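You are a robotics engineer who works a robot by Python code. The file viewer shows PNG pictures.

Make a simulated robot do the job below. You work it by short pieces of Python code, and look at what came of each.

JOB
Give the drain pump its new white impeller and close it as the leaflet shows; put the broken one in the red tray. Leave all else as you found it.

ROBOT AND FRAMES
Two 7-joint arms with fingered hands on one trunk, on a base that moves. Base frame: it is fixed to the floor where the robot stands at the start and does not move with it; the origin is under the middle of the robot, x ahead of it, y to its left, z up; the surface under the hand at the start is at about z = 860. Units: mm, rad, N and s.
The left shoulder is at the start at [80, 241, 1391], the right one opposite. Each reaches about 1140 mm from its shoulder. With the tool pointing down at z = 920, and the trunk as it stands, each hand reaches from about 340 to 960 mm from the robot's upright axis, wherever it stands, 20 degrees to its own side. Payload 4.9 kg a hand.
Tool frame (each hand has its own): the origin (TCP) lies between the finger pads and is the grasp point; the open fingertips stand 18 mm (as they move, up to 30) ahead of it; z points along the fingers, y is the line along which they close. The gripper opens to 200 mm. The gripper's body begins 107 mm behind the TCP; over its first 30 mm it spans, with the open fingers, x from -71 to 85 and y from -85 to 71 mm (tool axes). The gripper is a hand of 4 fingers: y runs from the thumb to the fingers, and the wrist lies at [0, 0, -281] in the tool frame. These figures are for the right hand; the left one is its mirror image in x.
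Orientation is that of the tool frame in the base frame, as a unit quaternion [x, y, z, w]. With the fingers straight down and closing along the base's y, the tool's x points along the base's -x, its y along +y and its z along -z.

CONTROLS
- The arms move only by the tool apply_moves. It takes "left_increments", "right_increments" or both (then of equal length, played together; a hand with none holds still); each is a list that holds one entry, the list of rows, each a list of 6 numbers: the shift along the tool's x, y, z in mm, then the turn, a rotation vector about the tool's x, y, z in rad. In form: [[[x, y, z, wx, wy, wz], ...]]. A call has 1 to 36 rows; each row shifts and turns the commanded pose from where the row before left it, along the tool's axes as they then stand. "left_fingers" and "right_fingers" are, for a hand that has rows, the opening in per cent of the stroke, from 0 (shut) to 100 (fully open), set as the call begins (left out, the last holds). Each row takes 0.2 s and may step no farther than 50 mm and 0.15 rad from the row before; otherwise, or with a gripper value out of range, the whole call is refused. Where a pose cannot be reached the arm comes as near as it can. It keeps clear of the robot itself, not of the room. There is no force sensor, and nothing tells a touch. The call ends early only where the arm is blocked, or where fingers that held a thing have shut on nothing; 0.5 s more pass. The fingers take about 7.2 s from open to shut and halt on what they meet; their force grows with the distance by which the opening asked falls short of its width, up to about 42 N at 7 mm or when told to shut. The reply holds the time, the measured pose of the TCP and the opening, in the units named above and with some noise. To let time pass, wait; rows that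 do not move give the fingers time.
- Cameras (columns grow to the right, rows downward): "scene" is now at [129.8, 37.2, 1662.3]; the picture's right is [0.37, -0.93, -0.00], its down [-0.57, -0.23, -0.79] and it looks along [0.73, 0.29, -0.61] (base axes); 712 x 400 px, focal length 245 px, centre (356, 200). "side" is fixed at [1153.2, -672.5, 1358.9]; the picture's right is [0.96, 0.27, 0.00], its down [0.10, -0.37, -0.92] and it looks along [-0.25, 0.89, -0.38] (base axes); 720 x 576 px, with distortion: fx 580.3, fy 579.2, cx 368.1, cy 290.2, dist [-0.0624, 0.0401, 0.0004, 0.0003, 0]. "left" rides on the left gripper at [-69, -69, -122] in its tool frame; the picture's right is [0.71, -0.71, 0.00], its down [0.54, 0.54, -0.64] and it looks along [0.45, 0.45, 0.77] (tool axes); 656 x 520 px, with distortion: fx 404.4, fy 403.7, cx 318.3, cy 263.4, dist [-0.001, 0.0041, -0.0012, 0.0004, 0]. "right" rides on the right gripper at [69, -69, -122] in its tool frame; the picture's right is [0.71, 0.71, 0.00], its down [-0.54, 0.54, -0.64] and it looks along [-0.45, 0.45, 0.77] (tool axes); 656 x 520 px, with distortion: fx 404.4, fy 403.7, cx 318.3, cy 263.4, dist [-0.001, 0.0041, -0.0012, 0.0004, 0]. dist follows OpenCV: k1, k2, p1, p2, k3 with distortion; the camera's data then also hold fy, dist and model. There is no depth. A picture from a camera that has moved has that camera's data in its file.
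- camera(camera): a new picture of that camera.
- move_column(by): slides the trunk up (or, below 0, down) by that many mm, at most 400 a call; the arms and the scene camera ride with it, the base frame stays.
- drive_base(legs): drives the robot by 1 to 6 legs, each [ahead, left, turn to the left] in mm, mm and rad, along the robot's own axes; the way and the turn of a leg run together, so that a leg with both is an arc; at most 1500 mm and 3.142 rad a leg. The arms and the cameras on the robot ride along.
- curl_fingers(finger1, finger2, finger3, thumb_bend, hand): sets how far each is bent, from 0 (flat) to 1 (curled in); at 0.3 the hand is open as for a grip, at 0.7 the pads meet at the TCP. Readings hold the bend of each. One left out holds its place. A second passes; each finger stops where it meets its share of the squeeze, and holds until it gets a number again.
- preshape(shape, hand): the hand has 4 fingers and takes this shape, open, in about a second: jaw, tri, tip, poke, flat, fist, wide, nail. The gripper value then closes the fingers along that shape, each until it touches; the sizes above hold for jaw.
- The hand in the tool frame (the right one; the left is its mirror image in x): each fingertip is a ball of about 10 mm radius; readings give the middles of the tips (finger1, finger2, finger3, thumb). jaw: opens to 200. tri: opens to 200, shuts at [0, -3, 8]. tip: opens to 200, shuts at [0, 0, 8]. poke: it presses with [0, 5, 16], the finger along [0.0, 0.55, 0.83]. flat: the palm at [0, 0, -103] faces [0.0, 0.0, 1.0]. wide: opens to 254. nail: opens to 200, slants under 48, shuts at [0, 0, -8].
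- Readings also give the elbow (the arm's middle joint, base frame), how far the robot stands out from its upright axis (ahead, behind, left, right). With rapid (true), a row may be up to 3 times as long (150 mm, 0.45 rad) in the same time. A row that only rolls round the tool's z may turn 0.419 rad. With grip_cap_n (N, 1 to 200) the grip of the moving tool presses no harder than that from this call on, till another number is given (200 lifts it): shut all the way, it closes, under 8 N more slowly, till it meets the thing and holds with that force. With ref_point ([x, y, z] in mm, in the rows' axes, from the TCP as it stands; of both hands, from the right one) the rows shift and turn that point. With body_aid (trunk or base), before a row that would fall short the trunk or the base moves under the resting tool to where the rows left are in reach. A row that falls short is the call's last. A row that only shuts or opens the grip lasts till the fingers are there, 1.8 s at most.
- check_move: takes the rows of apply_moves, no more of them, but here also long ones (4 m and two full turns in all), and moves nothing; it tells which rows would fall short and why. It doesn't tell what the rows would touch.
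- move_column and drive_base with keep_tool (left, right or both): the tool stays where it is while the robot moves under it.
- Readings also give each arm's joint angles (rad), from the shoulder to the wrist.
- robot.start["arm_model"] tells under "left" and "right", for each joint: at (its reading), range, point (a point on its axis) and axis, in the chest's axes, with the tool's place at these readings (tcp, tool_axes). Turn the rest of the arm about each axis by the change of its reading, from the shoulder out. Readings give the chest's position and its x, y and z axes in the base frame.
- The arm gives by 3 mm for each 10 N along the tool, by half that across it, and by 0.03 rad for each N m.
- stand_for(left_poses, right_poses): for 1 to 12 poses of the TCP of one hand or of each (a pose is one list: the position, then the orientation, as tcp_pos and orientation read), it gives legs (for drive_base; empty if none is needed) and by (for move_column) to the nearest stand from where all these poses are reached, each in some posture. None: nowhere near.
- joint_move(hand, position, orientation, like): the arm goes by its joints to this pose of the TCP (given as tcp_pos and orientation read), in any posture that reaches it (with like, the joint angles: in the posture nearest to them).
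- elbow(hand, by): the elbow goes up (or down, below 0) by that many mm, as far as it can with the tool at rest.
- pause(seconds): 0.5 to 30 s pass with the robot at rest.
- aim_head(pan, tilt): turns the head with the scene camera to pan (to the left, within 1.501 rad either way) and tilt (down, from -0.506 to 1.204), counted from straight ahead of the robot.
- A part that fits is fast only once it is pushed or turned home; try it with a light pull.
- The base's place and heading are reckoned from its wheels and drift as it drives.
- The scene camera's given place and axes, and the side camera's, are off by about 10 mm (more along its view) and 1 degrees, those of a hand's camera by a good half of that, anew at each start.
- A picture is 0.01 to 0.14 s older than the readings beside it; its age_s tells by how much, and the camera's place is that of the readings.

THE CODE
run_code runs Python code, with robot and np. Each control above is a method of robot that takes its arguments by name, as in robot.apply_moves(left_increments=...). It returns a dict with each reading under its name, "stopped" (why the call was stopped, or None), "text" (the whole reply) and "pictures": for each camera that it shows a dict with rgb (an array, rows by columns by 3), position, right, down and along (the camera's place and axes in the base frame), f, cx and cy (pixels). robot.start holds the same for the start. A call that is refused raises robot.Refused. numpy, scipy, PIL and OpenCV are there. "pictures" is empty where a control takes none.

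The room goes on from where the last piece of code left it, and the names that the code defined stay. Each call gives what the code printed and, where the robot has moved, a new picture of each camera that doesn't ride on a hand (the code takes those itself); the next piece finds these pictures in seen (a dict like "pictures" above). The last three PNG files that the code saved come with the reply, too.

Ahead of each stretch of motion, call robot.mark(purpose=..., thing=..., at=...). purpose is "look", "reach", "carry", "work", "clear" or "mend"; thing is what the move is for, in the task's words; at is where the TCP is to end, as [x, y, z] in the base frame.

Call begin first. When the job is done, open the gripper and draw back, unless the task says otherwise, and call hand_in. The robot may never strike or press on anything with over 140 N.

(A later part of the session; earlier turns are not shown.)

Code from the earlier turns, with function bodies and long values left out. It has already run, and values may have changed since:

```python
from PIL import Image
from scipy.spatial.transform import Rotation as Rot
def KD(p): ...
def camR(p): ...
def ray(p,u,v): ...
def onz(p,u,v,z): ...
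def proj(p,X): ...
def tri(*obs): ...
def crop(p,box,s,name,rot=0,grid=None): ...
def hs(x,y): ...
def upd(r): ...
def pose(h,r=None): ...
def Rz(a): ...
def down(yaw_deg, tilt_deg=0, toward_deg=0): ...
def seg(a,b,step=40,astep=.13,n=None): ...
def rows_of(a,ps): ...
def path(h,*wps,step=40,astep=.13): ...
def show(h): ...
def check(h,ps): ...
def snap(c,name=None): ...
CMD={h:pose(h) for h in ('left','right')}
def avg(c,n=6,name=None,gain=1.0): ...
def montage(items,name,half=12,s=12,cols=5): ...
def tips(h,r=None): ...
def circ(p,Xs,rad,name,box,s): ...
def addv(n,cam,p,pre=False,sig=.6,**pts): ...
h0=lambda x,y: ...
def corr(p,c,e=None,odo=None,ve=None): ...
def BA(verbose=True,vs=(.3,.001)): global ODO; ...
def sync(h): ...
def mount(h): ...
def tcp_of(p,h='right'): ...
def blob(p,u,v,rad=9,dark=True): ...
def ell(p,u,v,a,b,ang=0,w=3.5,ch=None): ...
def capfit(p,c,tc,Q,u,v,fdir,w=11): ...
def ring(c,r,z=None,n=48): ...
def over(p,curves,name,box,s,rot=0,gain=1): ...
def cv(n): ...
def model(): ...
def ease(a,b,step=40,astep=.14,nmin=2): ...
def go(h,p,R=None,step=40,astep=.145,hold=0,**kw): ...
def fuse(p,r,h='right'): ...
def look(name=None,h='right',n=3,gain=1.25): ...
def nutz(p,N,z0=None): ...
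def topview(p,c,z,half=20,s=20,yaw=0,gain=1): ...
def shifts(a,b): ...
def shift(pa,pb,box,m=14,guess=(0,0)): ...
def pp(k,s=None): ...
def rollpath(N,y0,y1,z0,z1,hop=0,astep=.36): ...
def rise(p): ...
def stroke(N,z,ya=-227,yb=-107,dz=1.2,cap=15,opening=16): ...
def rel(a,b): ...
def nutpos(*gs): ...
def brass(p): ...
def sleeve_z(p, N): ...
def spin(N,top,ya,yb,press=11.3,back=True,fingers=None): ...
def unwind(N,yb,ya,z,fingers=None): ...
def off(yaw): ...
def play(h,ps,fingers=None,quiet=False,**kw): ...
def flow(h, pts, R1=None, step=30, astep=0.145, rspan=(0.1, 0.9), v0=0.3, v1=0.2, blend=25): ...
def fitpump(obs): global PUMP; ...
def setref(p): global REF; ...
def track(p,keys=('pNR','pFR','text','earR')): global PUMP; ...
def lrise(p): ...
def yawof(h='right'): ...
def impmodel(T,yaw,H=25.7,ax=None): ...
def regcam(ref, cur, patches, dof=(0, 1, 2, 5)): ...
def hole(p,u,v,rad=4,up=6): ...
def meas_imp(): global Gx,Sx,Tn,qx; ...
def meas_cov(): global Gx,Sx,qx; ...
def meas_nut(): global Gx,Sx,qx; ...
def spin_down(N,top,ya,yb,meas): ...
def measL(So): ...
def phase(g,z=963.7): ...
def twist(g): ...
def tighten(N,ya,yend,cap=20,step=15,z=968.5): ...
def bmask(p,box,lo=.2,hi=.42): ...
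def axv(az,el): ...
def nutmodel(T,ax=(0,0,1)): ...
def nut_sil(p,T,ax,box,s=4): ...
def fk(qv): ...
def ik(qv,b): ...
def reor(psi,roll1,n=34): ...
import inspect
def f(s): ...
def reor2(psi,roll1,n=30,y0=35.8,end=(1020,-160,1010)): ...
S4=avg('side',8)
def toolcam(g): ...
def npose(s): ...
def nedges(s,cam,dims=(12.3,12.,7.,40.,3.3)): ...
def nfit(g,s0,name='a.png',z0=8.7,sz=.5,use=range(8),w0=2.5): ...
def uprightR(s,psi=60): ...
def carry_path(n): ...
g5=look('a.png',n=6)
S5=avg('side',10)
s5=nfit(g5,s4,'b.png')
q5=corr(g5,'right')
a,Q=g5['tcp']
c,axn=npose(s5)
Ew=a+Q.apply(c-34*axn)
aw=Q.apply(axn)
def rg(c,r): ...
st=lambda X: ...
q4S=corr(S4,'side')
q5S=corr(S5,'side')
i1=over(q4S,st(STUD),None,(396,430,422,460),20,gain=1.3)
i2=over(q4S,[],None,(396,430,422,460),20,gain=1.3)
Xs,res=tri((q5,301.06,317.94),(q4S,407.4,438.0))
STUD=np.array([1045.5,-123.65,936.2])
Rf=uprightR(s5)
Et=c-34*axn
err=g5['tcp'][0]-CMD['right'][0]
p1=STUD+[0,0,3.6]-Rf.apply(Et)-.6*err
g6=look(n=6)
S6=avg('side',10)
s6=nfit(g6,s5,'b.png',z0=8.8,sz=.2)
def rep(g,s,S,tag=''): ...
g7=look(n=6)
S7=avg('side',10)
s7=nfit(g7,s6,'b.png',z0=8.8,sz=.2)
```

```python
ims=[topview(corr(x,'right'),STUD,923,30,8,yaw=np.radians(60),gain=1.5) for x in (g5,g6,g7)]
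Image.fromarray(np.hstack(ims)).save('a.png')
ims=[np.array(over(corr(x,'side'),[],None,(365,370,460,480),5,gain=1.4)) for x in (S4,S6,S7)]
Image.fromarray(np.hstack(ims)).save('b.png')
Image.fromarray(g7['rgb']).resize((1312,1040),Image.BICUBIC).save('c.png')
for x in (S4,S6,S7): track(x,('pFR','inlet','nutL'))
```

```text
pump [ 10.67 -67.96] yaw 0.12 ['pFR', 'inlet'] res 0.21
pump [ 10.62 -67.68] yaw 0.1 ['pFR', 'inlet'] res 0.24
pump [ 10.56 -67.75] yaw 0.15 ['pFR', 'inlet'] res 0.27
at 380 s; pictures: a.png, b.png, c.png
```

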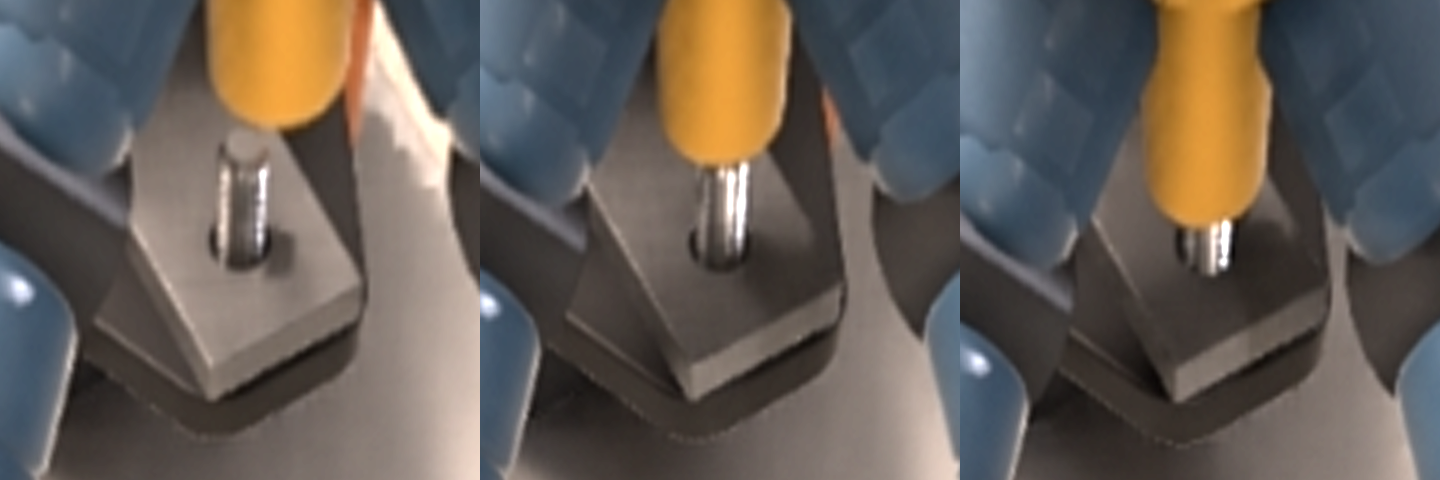

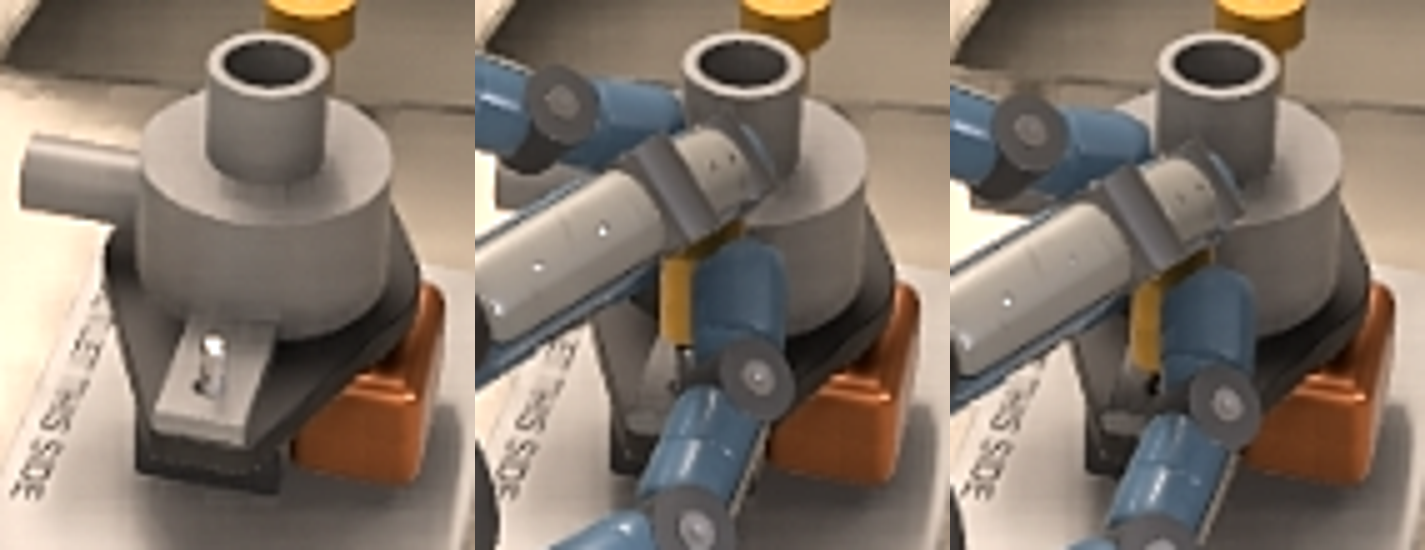

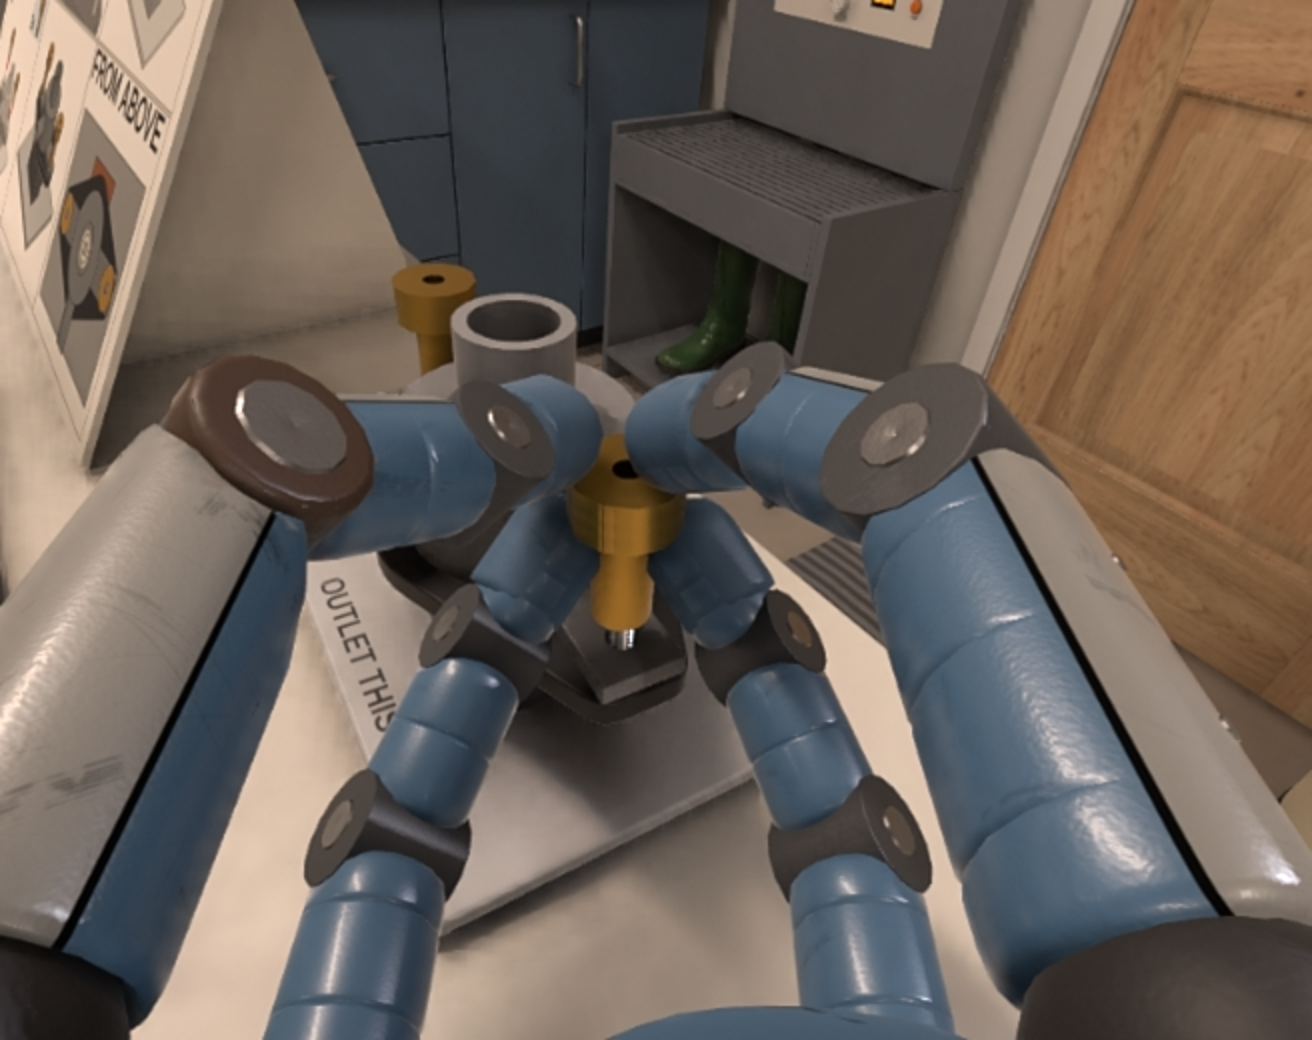

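```python
go('right',CMD['right'][0]+[.8,.7,-4.9],step=2.5)
g8=look(n=6);S8=avg('side',10)
s8=nfit(g8,s7,'b.png',z0=8.8,sz=.2);print(g8['tips'])
E8=rep(g8,s8,S8);track(S8,('pFR','inlet'))
```

```text
right t 381.4 pos [1038.2 -131.8  962.9] err [-1.372 -3.067  0.372] rerr [ 0.001 -0.002 -0.005] w 19.7 q [0.698, 0.534, -0.845, 1.155, 1.986, -0.991, 0.675]
tcp [1037.99 -131.12  962.12] err [-1.59 -2.39 -0.41] rerr [ 2.1 -1.  -1.6]
nut lat,up,fw [ 2.88 -0.98  8.81] skew,pitch [3.6 0.2] med 0.26
[[ 17.3   0.4   6.7]
 [  1.2  21.3   7.2]
 [-17.8   1.4   6.9]
 [ -0.7 -17.5   7.9]]
end [1044.84 -125.17  927.3 ] rel [-0.66 -1.52 -8.9 ] axis [0.003 0.006 1.   ]
pump [ 10.53 -67.66] yaw 0.02 ['pFR', 'inlet'] res 0.28
at 381 s; pictures: scene, side, b.png, a.png, c.png
```

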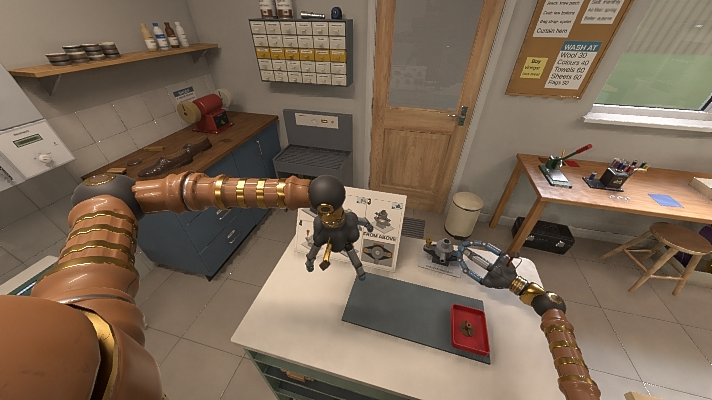

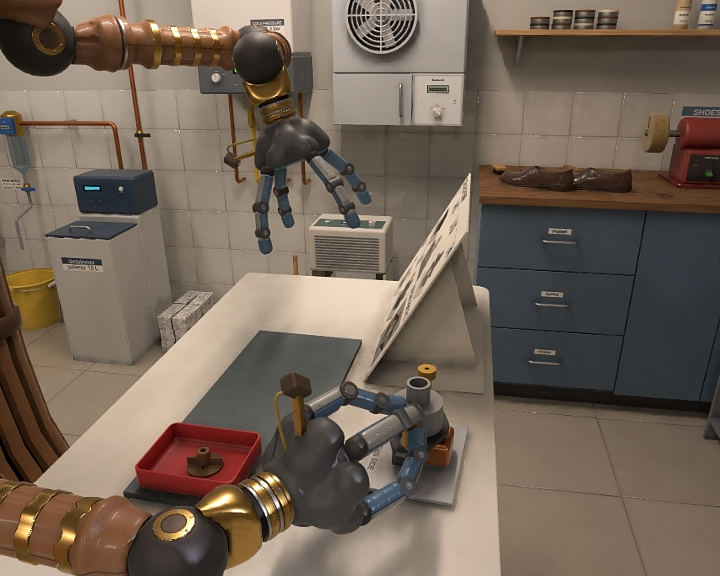

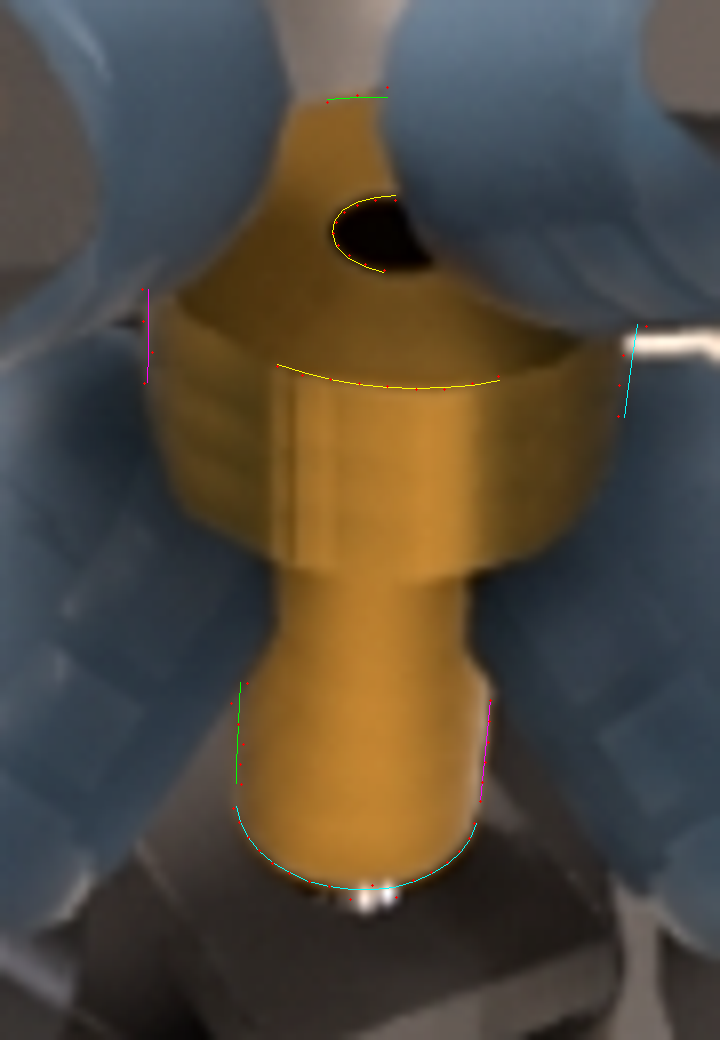

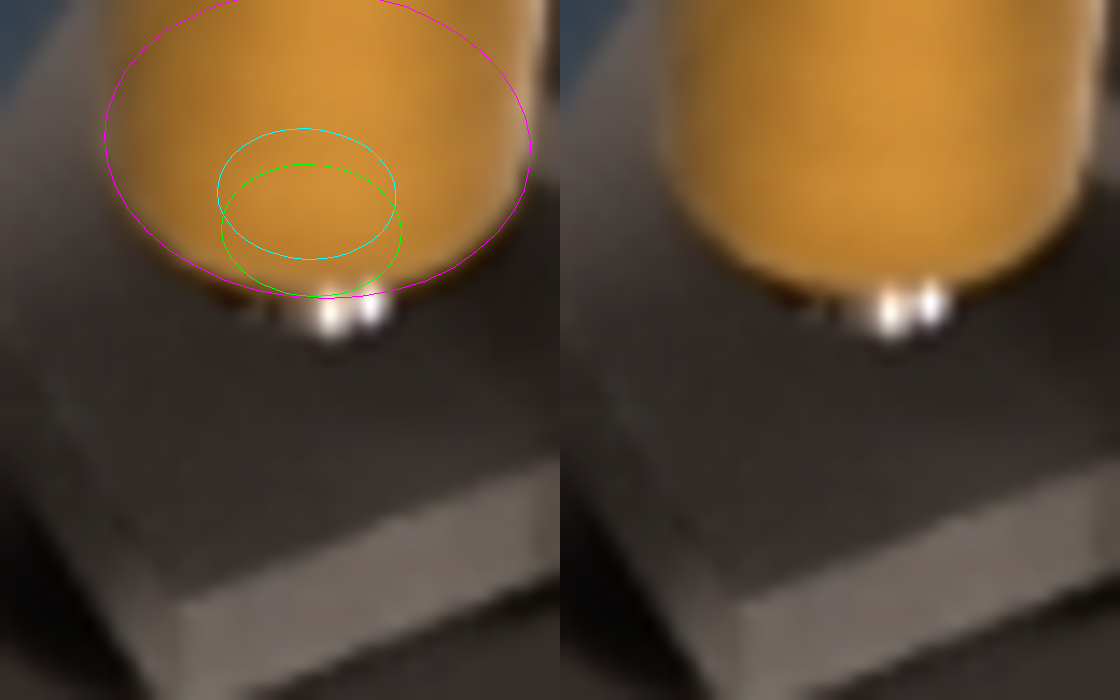

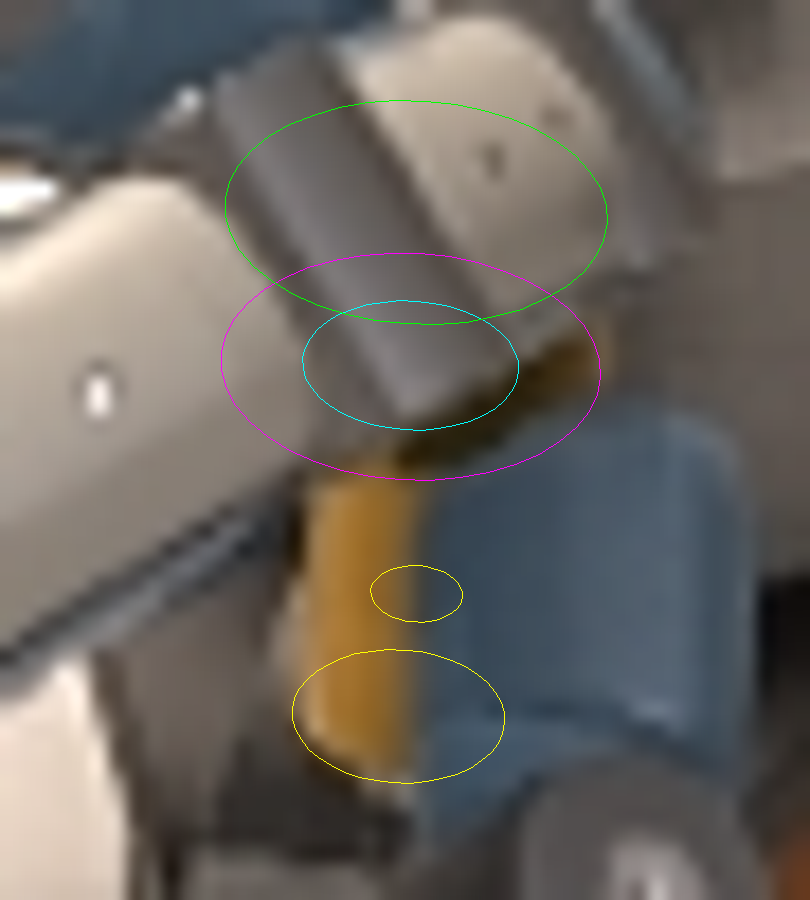

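```python
N=np.array([1045.5,-124.0]);hc=np.r_[N,962.]
robot.mark(purpose='clear',thing='right thumb nut',at=[1026,-157,965])
play('right',[CMD['right']]*2,fingers=20)
g9=look('a.png');print(g9['tips'])
s9=nfit(g9,s8,'b.png',z0=8.8,sz=.3)
p0,R0=CMD['right'];o0=R0.inv().apply(hc-p0);dR=(down(-165,90,60).inv()*R0).as_rotvec();ps=[]
for d in (12,18,26,33):ps.append((hc-R0.apply([o0[0]*(1-(d-9)/30),o0[1]*(1-(d-9)/30),d]),R0))
v=np.minimum(np.minimum(.35+np.arange(16)*.3,.25+np.arange(15,-1,-1)*.25),1)
for i,s in enumerate(np.cumsum(v)/v.sum()):
    R=down(-165+45*s,90*(1-s),60)*Rot.from_rotvec(dR*(1-s));ps.append((hc-R.apply([0,0,38+4*np.sin(np.pi*s)-4*s]),R))
rw=np.array(rows_of(CMD['right'],ps));print(np.linalg.norm(rw[:,3:],axis=1).max());check('right',ps)
```

```text
right t 382.8 pos [1038.3 -131.5  962.5] err [-1.272 -2.767 -0.028] rerr [ 0.002 -0.002 -0.002] w 40.5 q [0.696, 0.536, -0.845, 1.155, 1.986, -0.991, 0.675]
tcp [1038.06 -130.83  961.75] err [-1.52 -2.09 -0.78] rerr [ 2.1 -0.5 -0.1]
[[ 28.1  -0.1   8.7]
 [ -0.2  31.3   7.4]
 [-28.9  -0.2   8.1]
 [  0.4 -30.5   7.7]]
nut lat,up,fw [ 2.77 -0.95  8.81] skew,pitch [3.  0.4] med 0.42
0.1282742973722631
every row is in reach
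right fingertips at the last pose, as now bent (base frame): [[1060.0, -100.0, 988.0], [1072.0, -140.0, 988.0], [1031.0, -150.0, 988.0], [1020.0, -110.0, 988.0]]
at 383 s; pictures: scene, side, a.png, b.png
```

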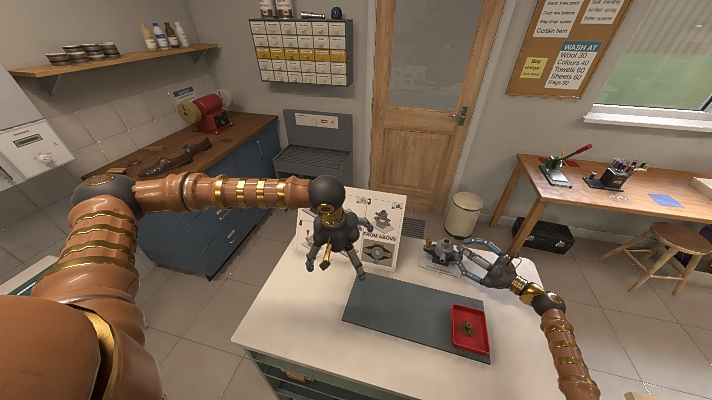

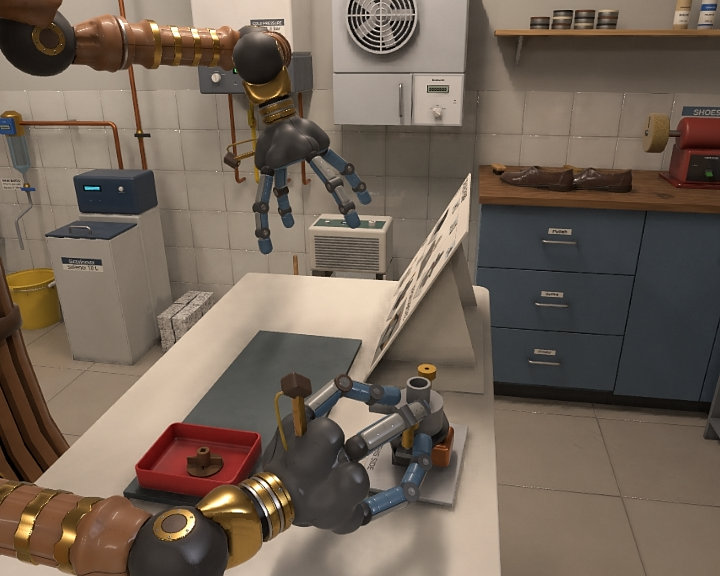

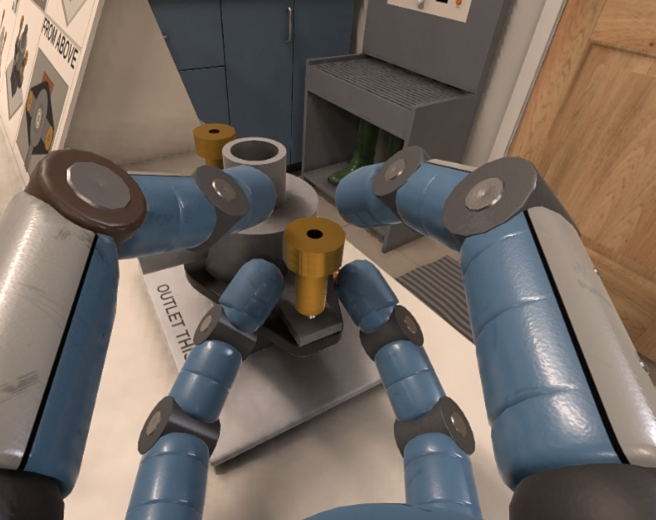

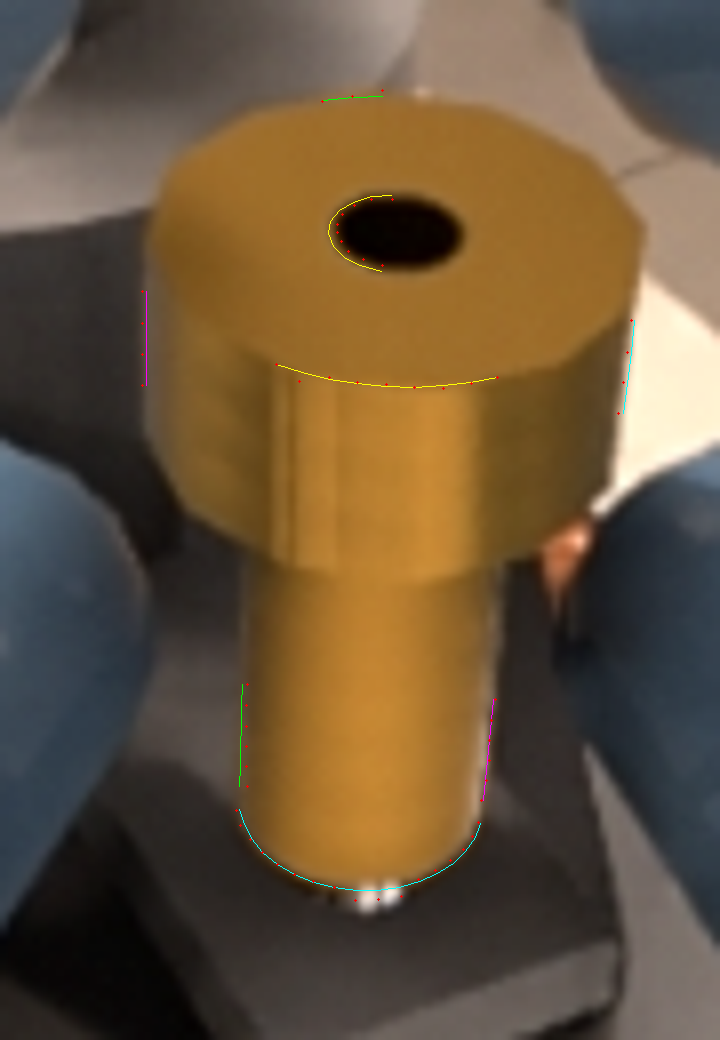

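```python
robot.mark(purpose='reach',thing='right thumb nut',at=[1045,-124,974])
play('right',ps)
g10=look('a.png',n=5);S10=avg('side',10);q=corr(g10,'right')
uv=proj(q,np.r_[N,968])[0];b=blob(g10,*uv,10);qS=corr(S10,'side');us=proj(qS,np.r_[N,968])[0];print(uv,b,us,onz(q,*b,968))
crop(S10,(365,370,460,480),8,'b.png',grid=10)
track(S10,('pNR','pFR','text'))
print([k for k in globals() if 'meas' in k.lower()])
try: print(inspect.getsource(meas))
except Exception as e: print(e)
```

```text
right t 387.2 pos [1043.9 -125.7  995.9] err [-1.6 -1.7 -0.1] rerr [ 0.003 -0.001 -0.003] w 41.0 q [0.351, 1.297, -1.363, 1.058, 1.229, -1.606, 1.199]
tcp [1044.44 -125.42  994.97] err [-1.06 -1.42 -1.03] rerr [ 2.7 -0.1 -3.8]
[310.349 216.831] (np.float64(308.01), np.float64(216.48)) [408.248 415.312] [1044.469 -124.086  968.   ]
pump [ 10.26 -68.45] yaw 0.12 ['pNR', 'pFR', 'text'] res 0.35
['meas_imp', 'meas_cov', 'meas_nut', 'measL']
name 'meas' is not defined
at 387 s; pictures: scene, side, a.png, b.png
```

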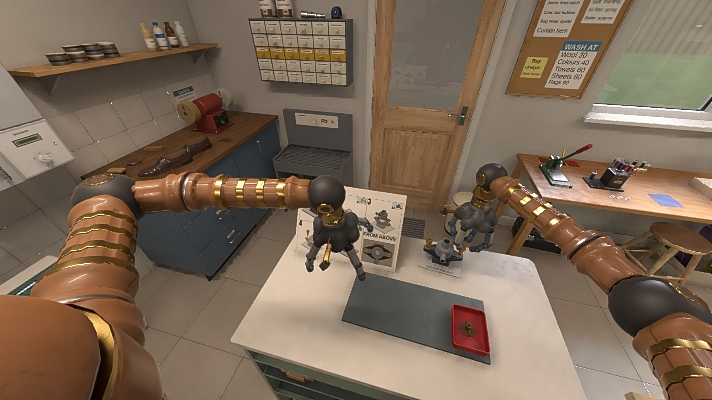

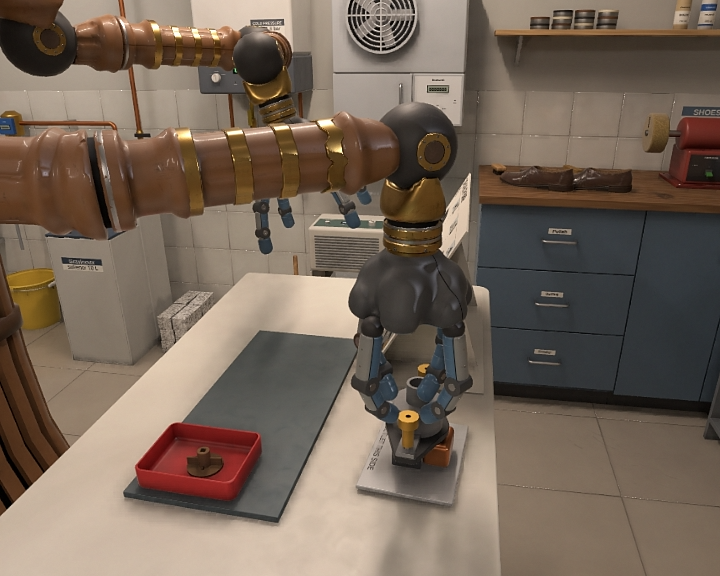

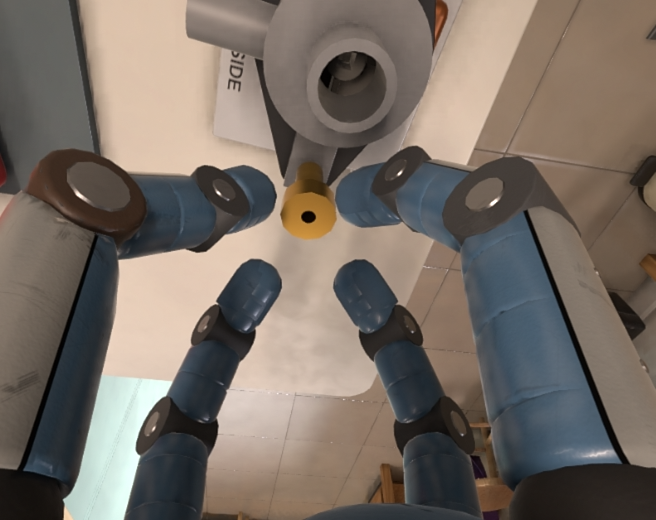

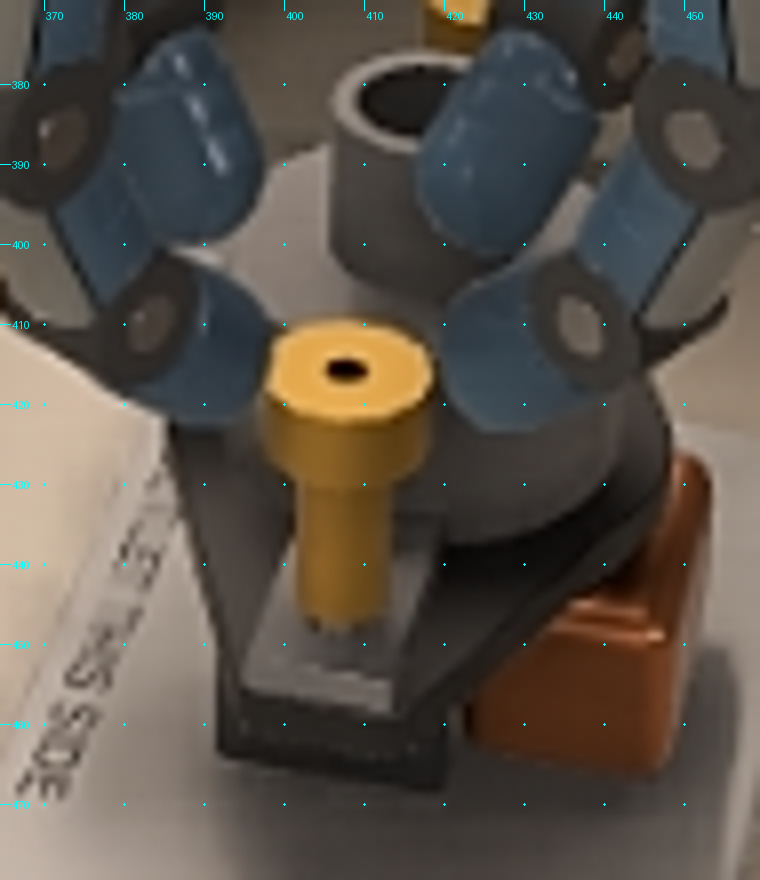

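```python
hs=blob(S10,407.8,415.6,4);X,res=tri((q,*b),(qS,*hs));print(hs,X,res)
N=np.array([1044.8,-124.2]);HS0=np.array(hs);Z0=X[2]
def measR(S):
    h=blob(S,407.8,HS0[1]+.5,4);h=blob(S,*h,4);o,d=ray(corr(S,'side'),*h);t=((N-o[:2])@d[:2])/(d[:2]@d[:2]);X=o+t*d;print('hole',h,'top',X.round(2));return X[2]
measR(S10);print(phase.__name__)
Nc=N+[.6,.8]
play('right',ease(CMD['right'],(np.r_[Nc,973.5],down(-120)),step=10),fingers=17)
g11=look('a.png');p=phase(g11,967.8);print(p[:2]);Image.fromarray(p[2]).save('b.png')
a,Q=g11['tcp'];print(onz(corr(g11,'right'),*blob(g11,307,250,12),967.8)-a)
```

```text
(np.float64(407.82), np.float64(415.84)) [1044.816 -124.405  967.421] [0.3, 0.3]
hole (np.float64(407.82), np.float64(415.84)) top [1045.04 -124.15  967.28]
phase
right t 388.5 pos [1044.2 -124.3  973.2] err [-1.2 -0.9 -0.3] rerr [ 0.003 -0.001 -0.003] w 34.6 q [0.342, 1.271, -1.368, 1.038, 1.21, -1.58, 1.19]
tcp [1044.11 -123.99  972.92] err [-1.29 -0.59 -0.58] rerr [ 1.4 -0.2 -3.2]
(9, np.float64(0.024))
[-0.174  0.175 -5.122]
at 388 s; pictures: scene, side, a.png, b.png
```

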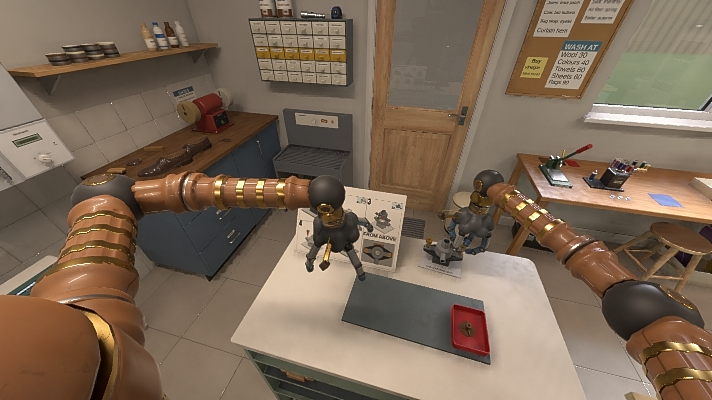

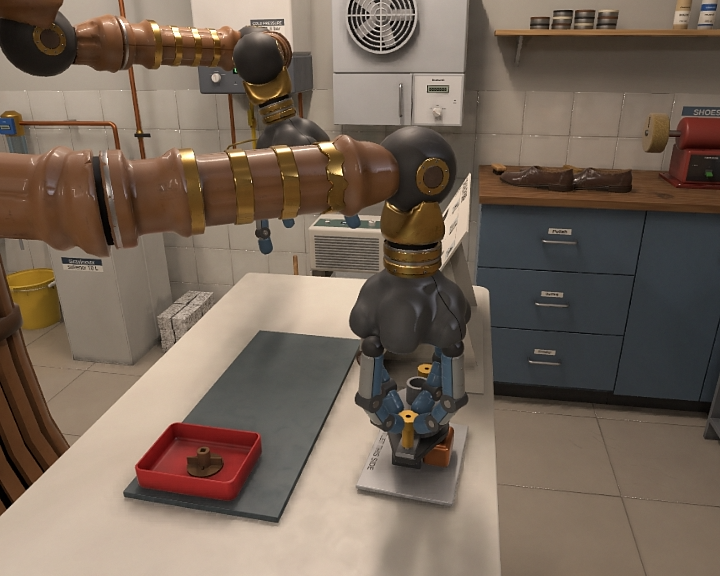

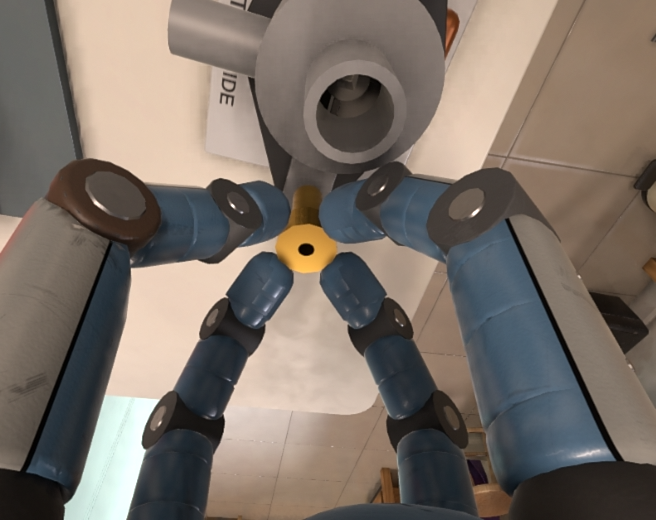

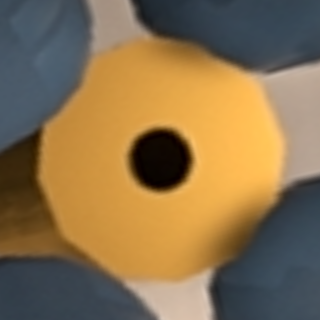

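```python
robot.mark(purpose='work',thing='right thumb nut',at=[1045,-124,970])
play('right',[(np.r_[Nc,973.],down(-120))]*3,fingers=0,grip_cap_n=10,quiet=True)
play('right',rollpath(Nc,-120,-220,973,972.6,astep=.26))
g12=look('a.png');print(g12['tips'].tolist(),twist(g12));p=phase(g12,967.3);print(p[:2])
S12=avg('side',8);track(S12,('pNR','pFR','text'));measR(S12);crop(S12,(365,370,460,480),8,'b.png',grid=10)
```

```text
right t 392.0 pos [1046.5 -124.3  972.7] err [ 1.1 -0.9  0.1] rerr [ 0.     0.    -0.004] w 18.2 q [0.318, 1.201, -1.225, 1.031, 1.075, -1.651, 2.899]
tcp [1046.21 -124.12  971.8 ] err [ 0.81 -0.72 -0.8 ] rerr [ 0.8  0.7 -4.7]
[[17.9, 0.0, 7.5], [-0.2, 18.8, 7.8], [-19.3, -0.2, 7.6], [-0.3, -18.3, 7.6]] 0.03
(21, np.float64(0.03))
pump [ 10.05 -68.38] yaw 0.27 ['pNR', 'pFR'] res 0.23
hole (np.float64(407.84), np.float64(415.95)) top [1045.07 -124.15  967.13]
at 392 s; pictures: scene, side, a.png, b.png
```

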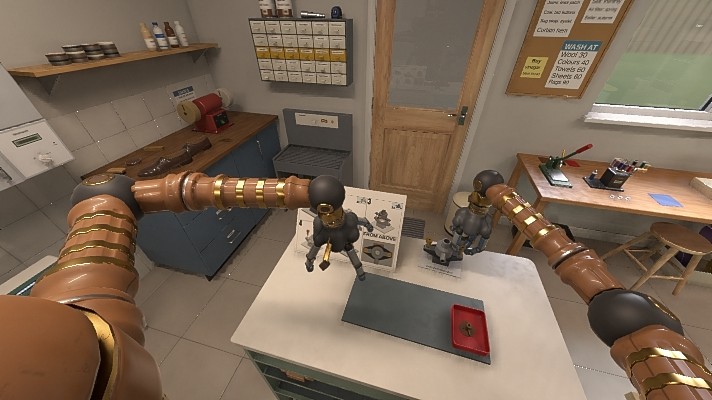

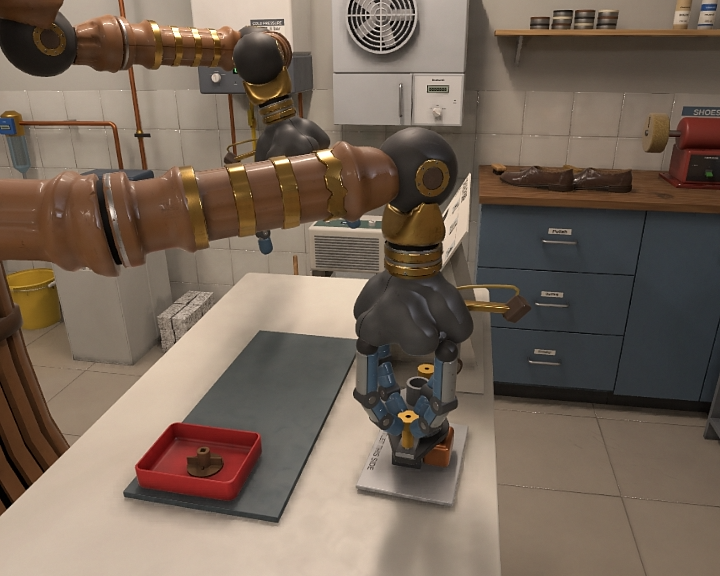

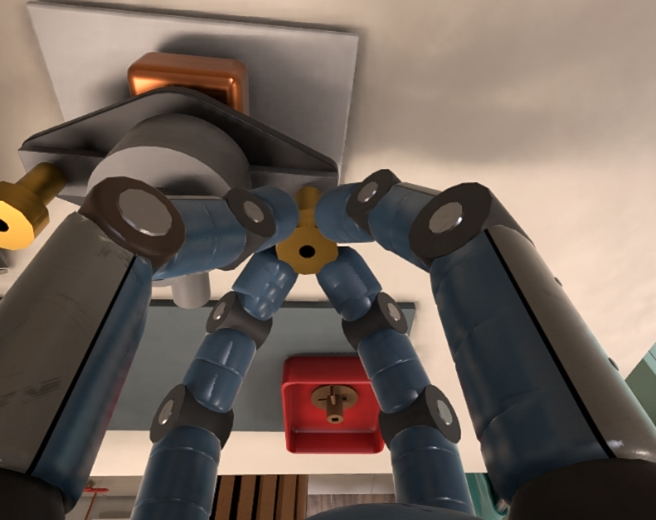

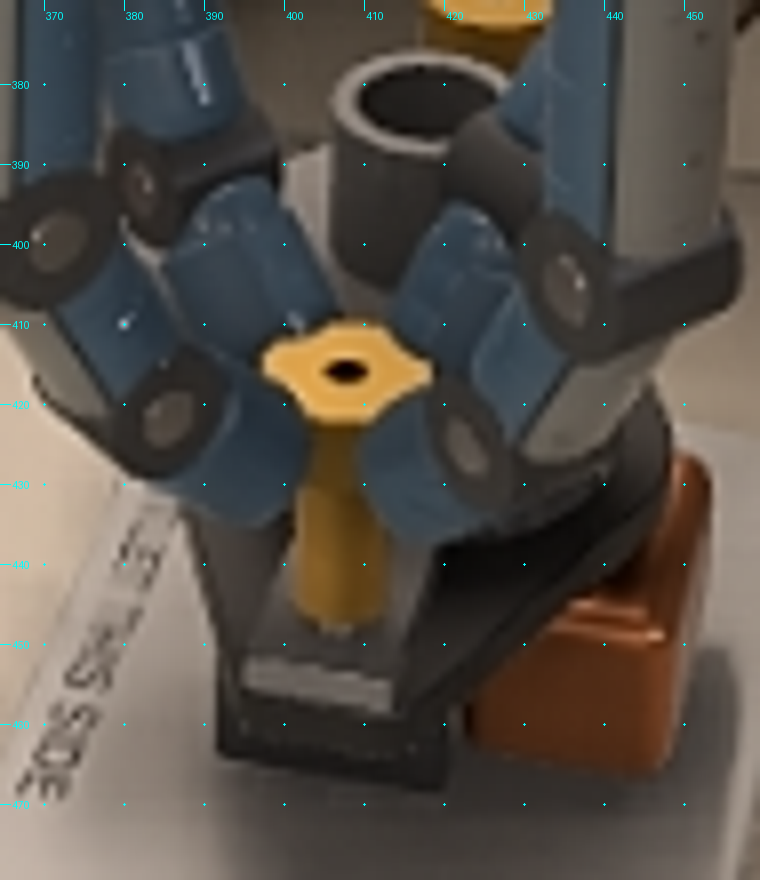

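```python
Nc=N+[.2,.7]
play('right',[(np.r_[Nc,z],down(-220)) for z in (972.6,972.6,974,979,985)],fingers=15,quiet=True)
unwind(Nc,-220,106,988.5)
show('right')
top=967.3
z1=spin_down(Nc,top,106,-220,measR)
S13=avg('side',8);crop(S13,(365,370,460,480),8,'b.png',grid=10)
```

```text
right t 398.1 pos [1043.6 -124.   988. ] err [-1.4 -0.5 -0.5] rerr [-0.002  0.004  0.   ] w 30.9 q [0.353, 1.396, -1.566, 1.042, 1.415, -1.485, -2.724]
tcp [1044.03 -123.95  981.53] err [-0.97 -0.45  2.23] rerr [-4.3  3.8 -2.3]
[[15.0, -1.7, 6.8], [1.1, 13.8, 5.5], [-13.6, 0.0, 6.2], [0.0, -12.4, 5.7]]
pump [ 10.23 -68.42] yaw 0.27 ['pNR', 'pFR', 'text'] res 0.23
hole (np.float64(407.37), np.float64(416.3)) top [1044.55 -124.25  966.61]
at 404 s; pictures: scene, side, b.png
```

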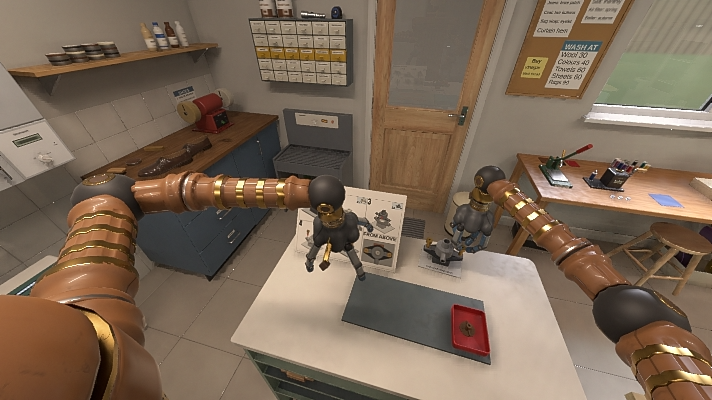

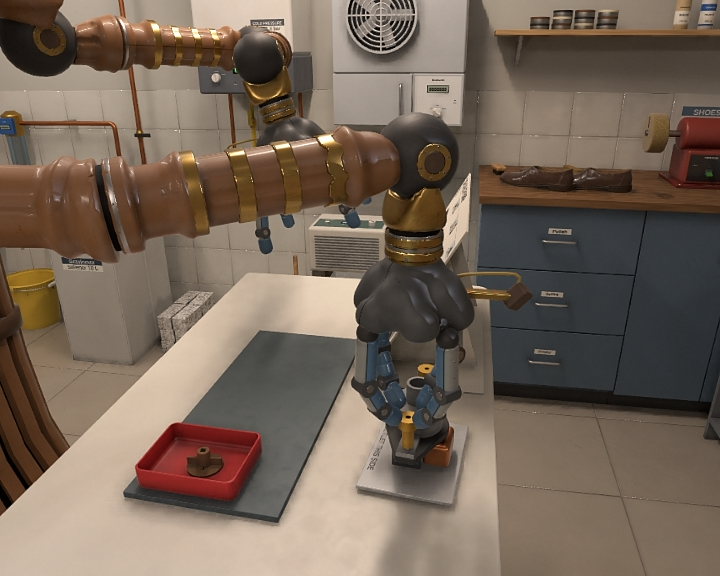

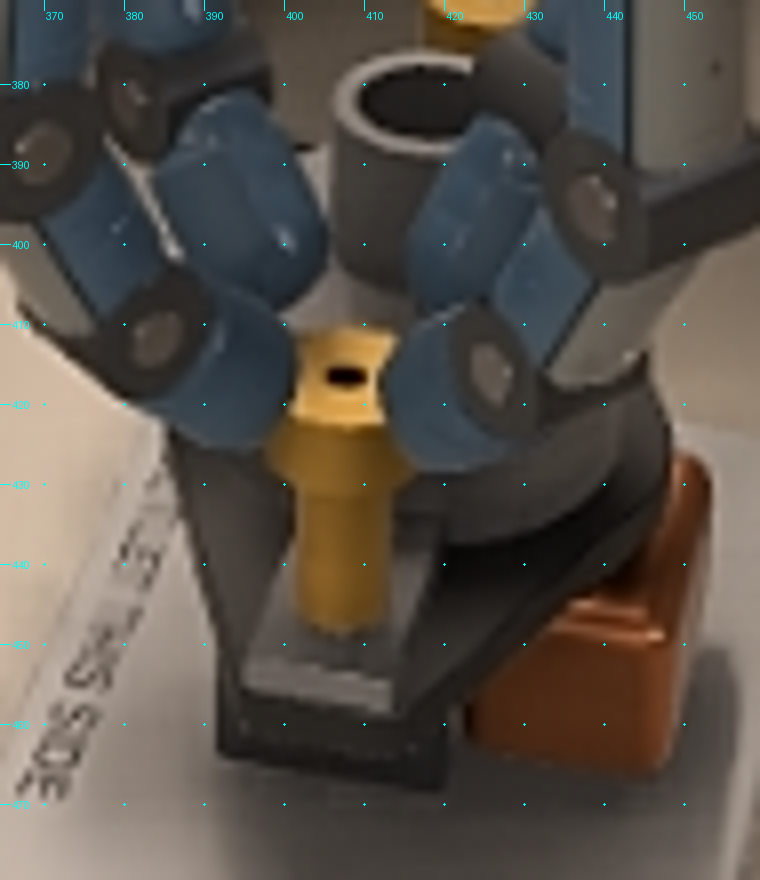

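```python
def edgeR(S):
    im=S['rgb'].astype(float);y=(im[...,0]-im[...,2]);out=[]
    for u0,u1,v0,v1 in ((406,410,419,428),(405,410,444,455)):
        pr=y[v0:v1,u0:u1].mean(1);d=np.clip(-np.diff(pr),0,None);d=np.clip(d-.25*d.max(),0,None);out.append(v0+.5+(d*np.arange(len(d))).sum()/d.sum())
    v=412+int(np.argmin(im[412:422,407:409,0].mean(1)));out.append(hole(S,407.8,v,3)[1]);return np.array(out)
ER0=edgeR(S10)
def measR(S):
    d=(edgeR(S)-ER0)*1.38;print('down',d.round(2));return 967.4-np.median(d)
measR(S12);top=measR(S13)
unwind(Nc,-220,106,top+21);top=spin_down(Nc,top,106,-220,measR);print(top)
S14=avg('side',8);crop(S14,(365,370,460,480),8,'b.png',grid=10)
```

```text
down [0.32 0.31 0.19]
down [0.99 1.03 0.95]
tcp [1045.38 -124.41  980.64] err [ 0.38 -0.91  2.23] rerr [-5.9  0.2 -1.3]
[[20.3, 1.7, 10.3], [-0.5, 14.6, 7.7], [-17.3, 0.1, 8.2], [-0.2, -17.2, 7.2]]
pump [ 10.   -68.36] yaw 0.35 ['pNR', 'pFR'] res 0.23
down [1.95 1.83 1.81]
965.5739642857143
at 413 s; pictures: scene, side, b.png
```

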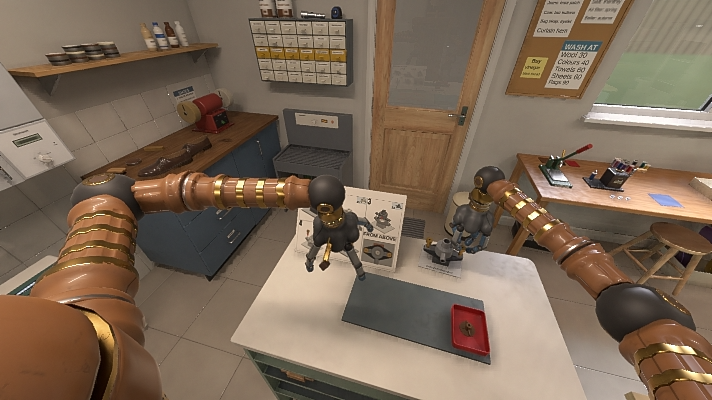

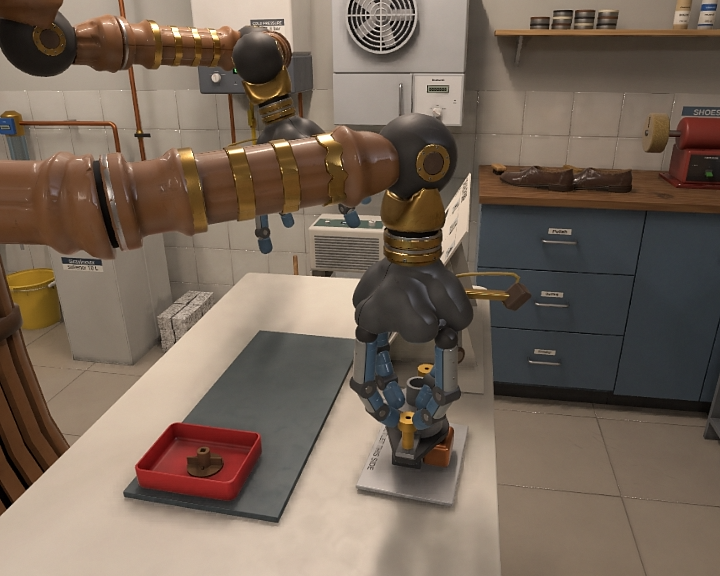

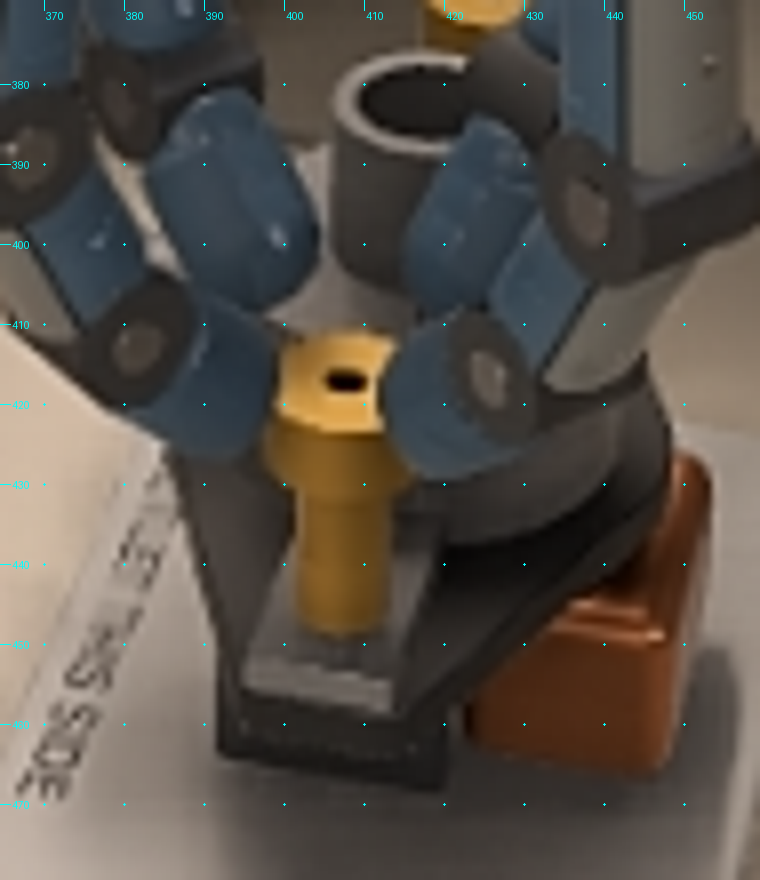

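```python
unwind(Nc,-220,106,top+21);top=spin_down(Nc,top+.2,106,-220,measR);print(top)
S15=avg('side',8);crop(S15,(365,370,460,480),8,'b.png',grid=10)
g15=look('a.png')
```

```text
tcp [1044.73 -125.24  979.15] err [-0.27 -1.74  1.39] rerr [-4.7  3.2  0.8]
[[15.3, -1.4, 6.2], [1.6, 14.2, 6.2], [-13.3, 0.3, 6.1], [0.6, -12.4, 5.4]]
pump [ 10.17 -68.52] yaw 0.24 ['pNR', 'pFR', 'text'] res 0.32
down [3.03 2.64 2.82]
964.5848
tcp [1045.41 -123.11  982.92] err [ 0.41  0.39 -2.85] rerr [-2.   2.4  1.5]
at 423 s; pictures: scene, side, b.png, a.png
```

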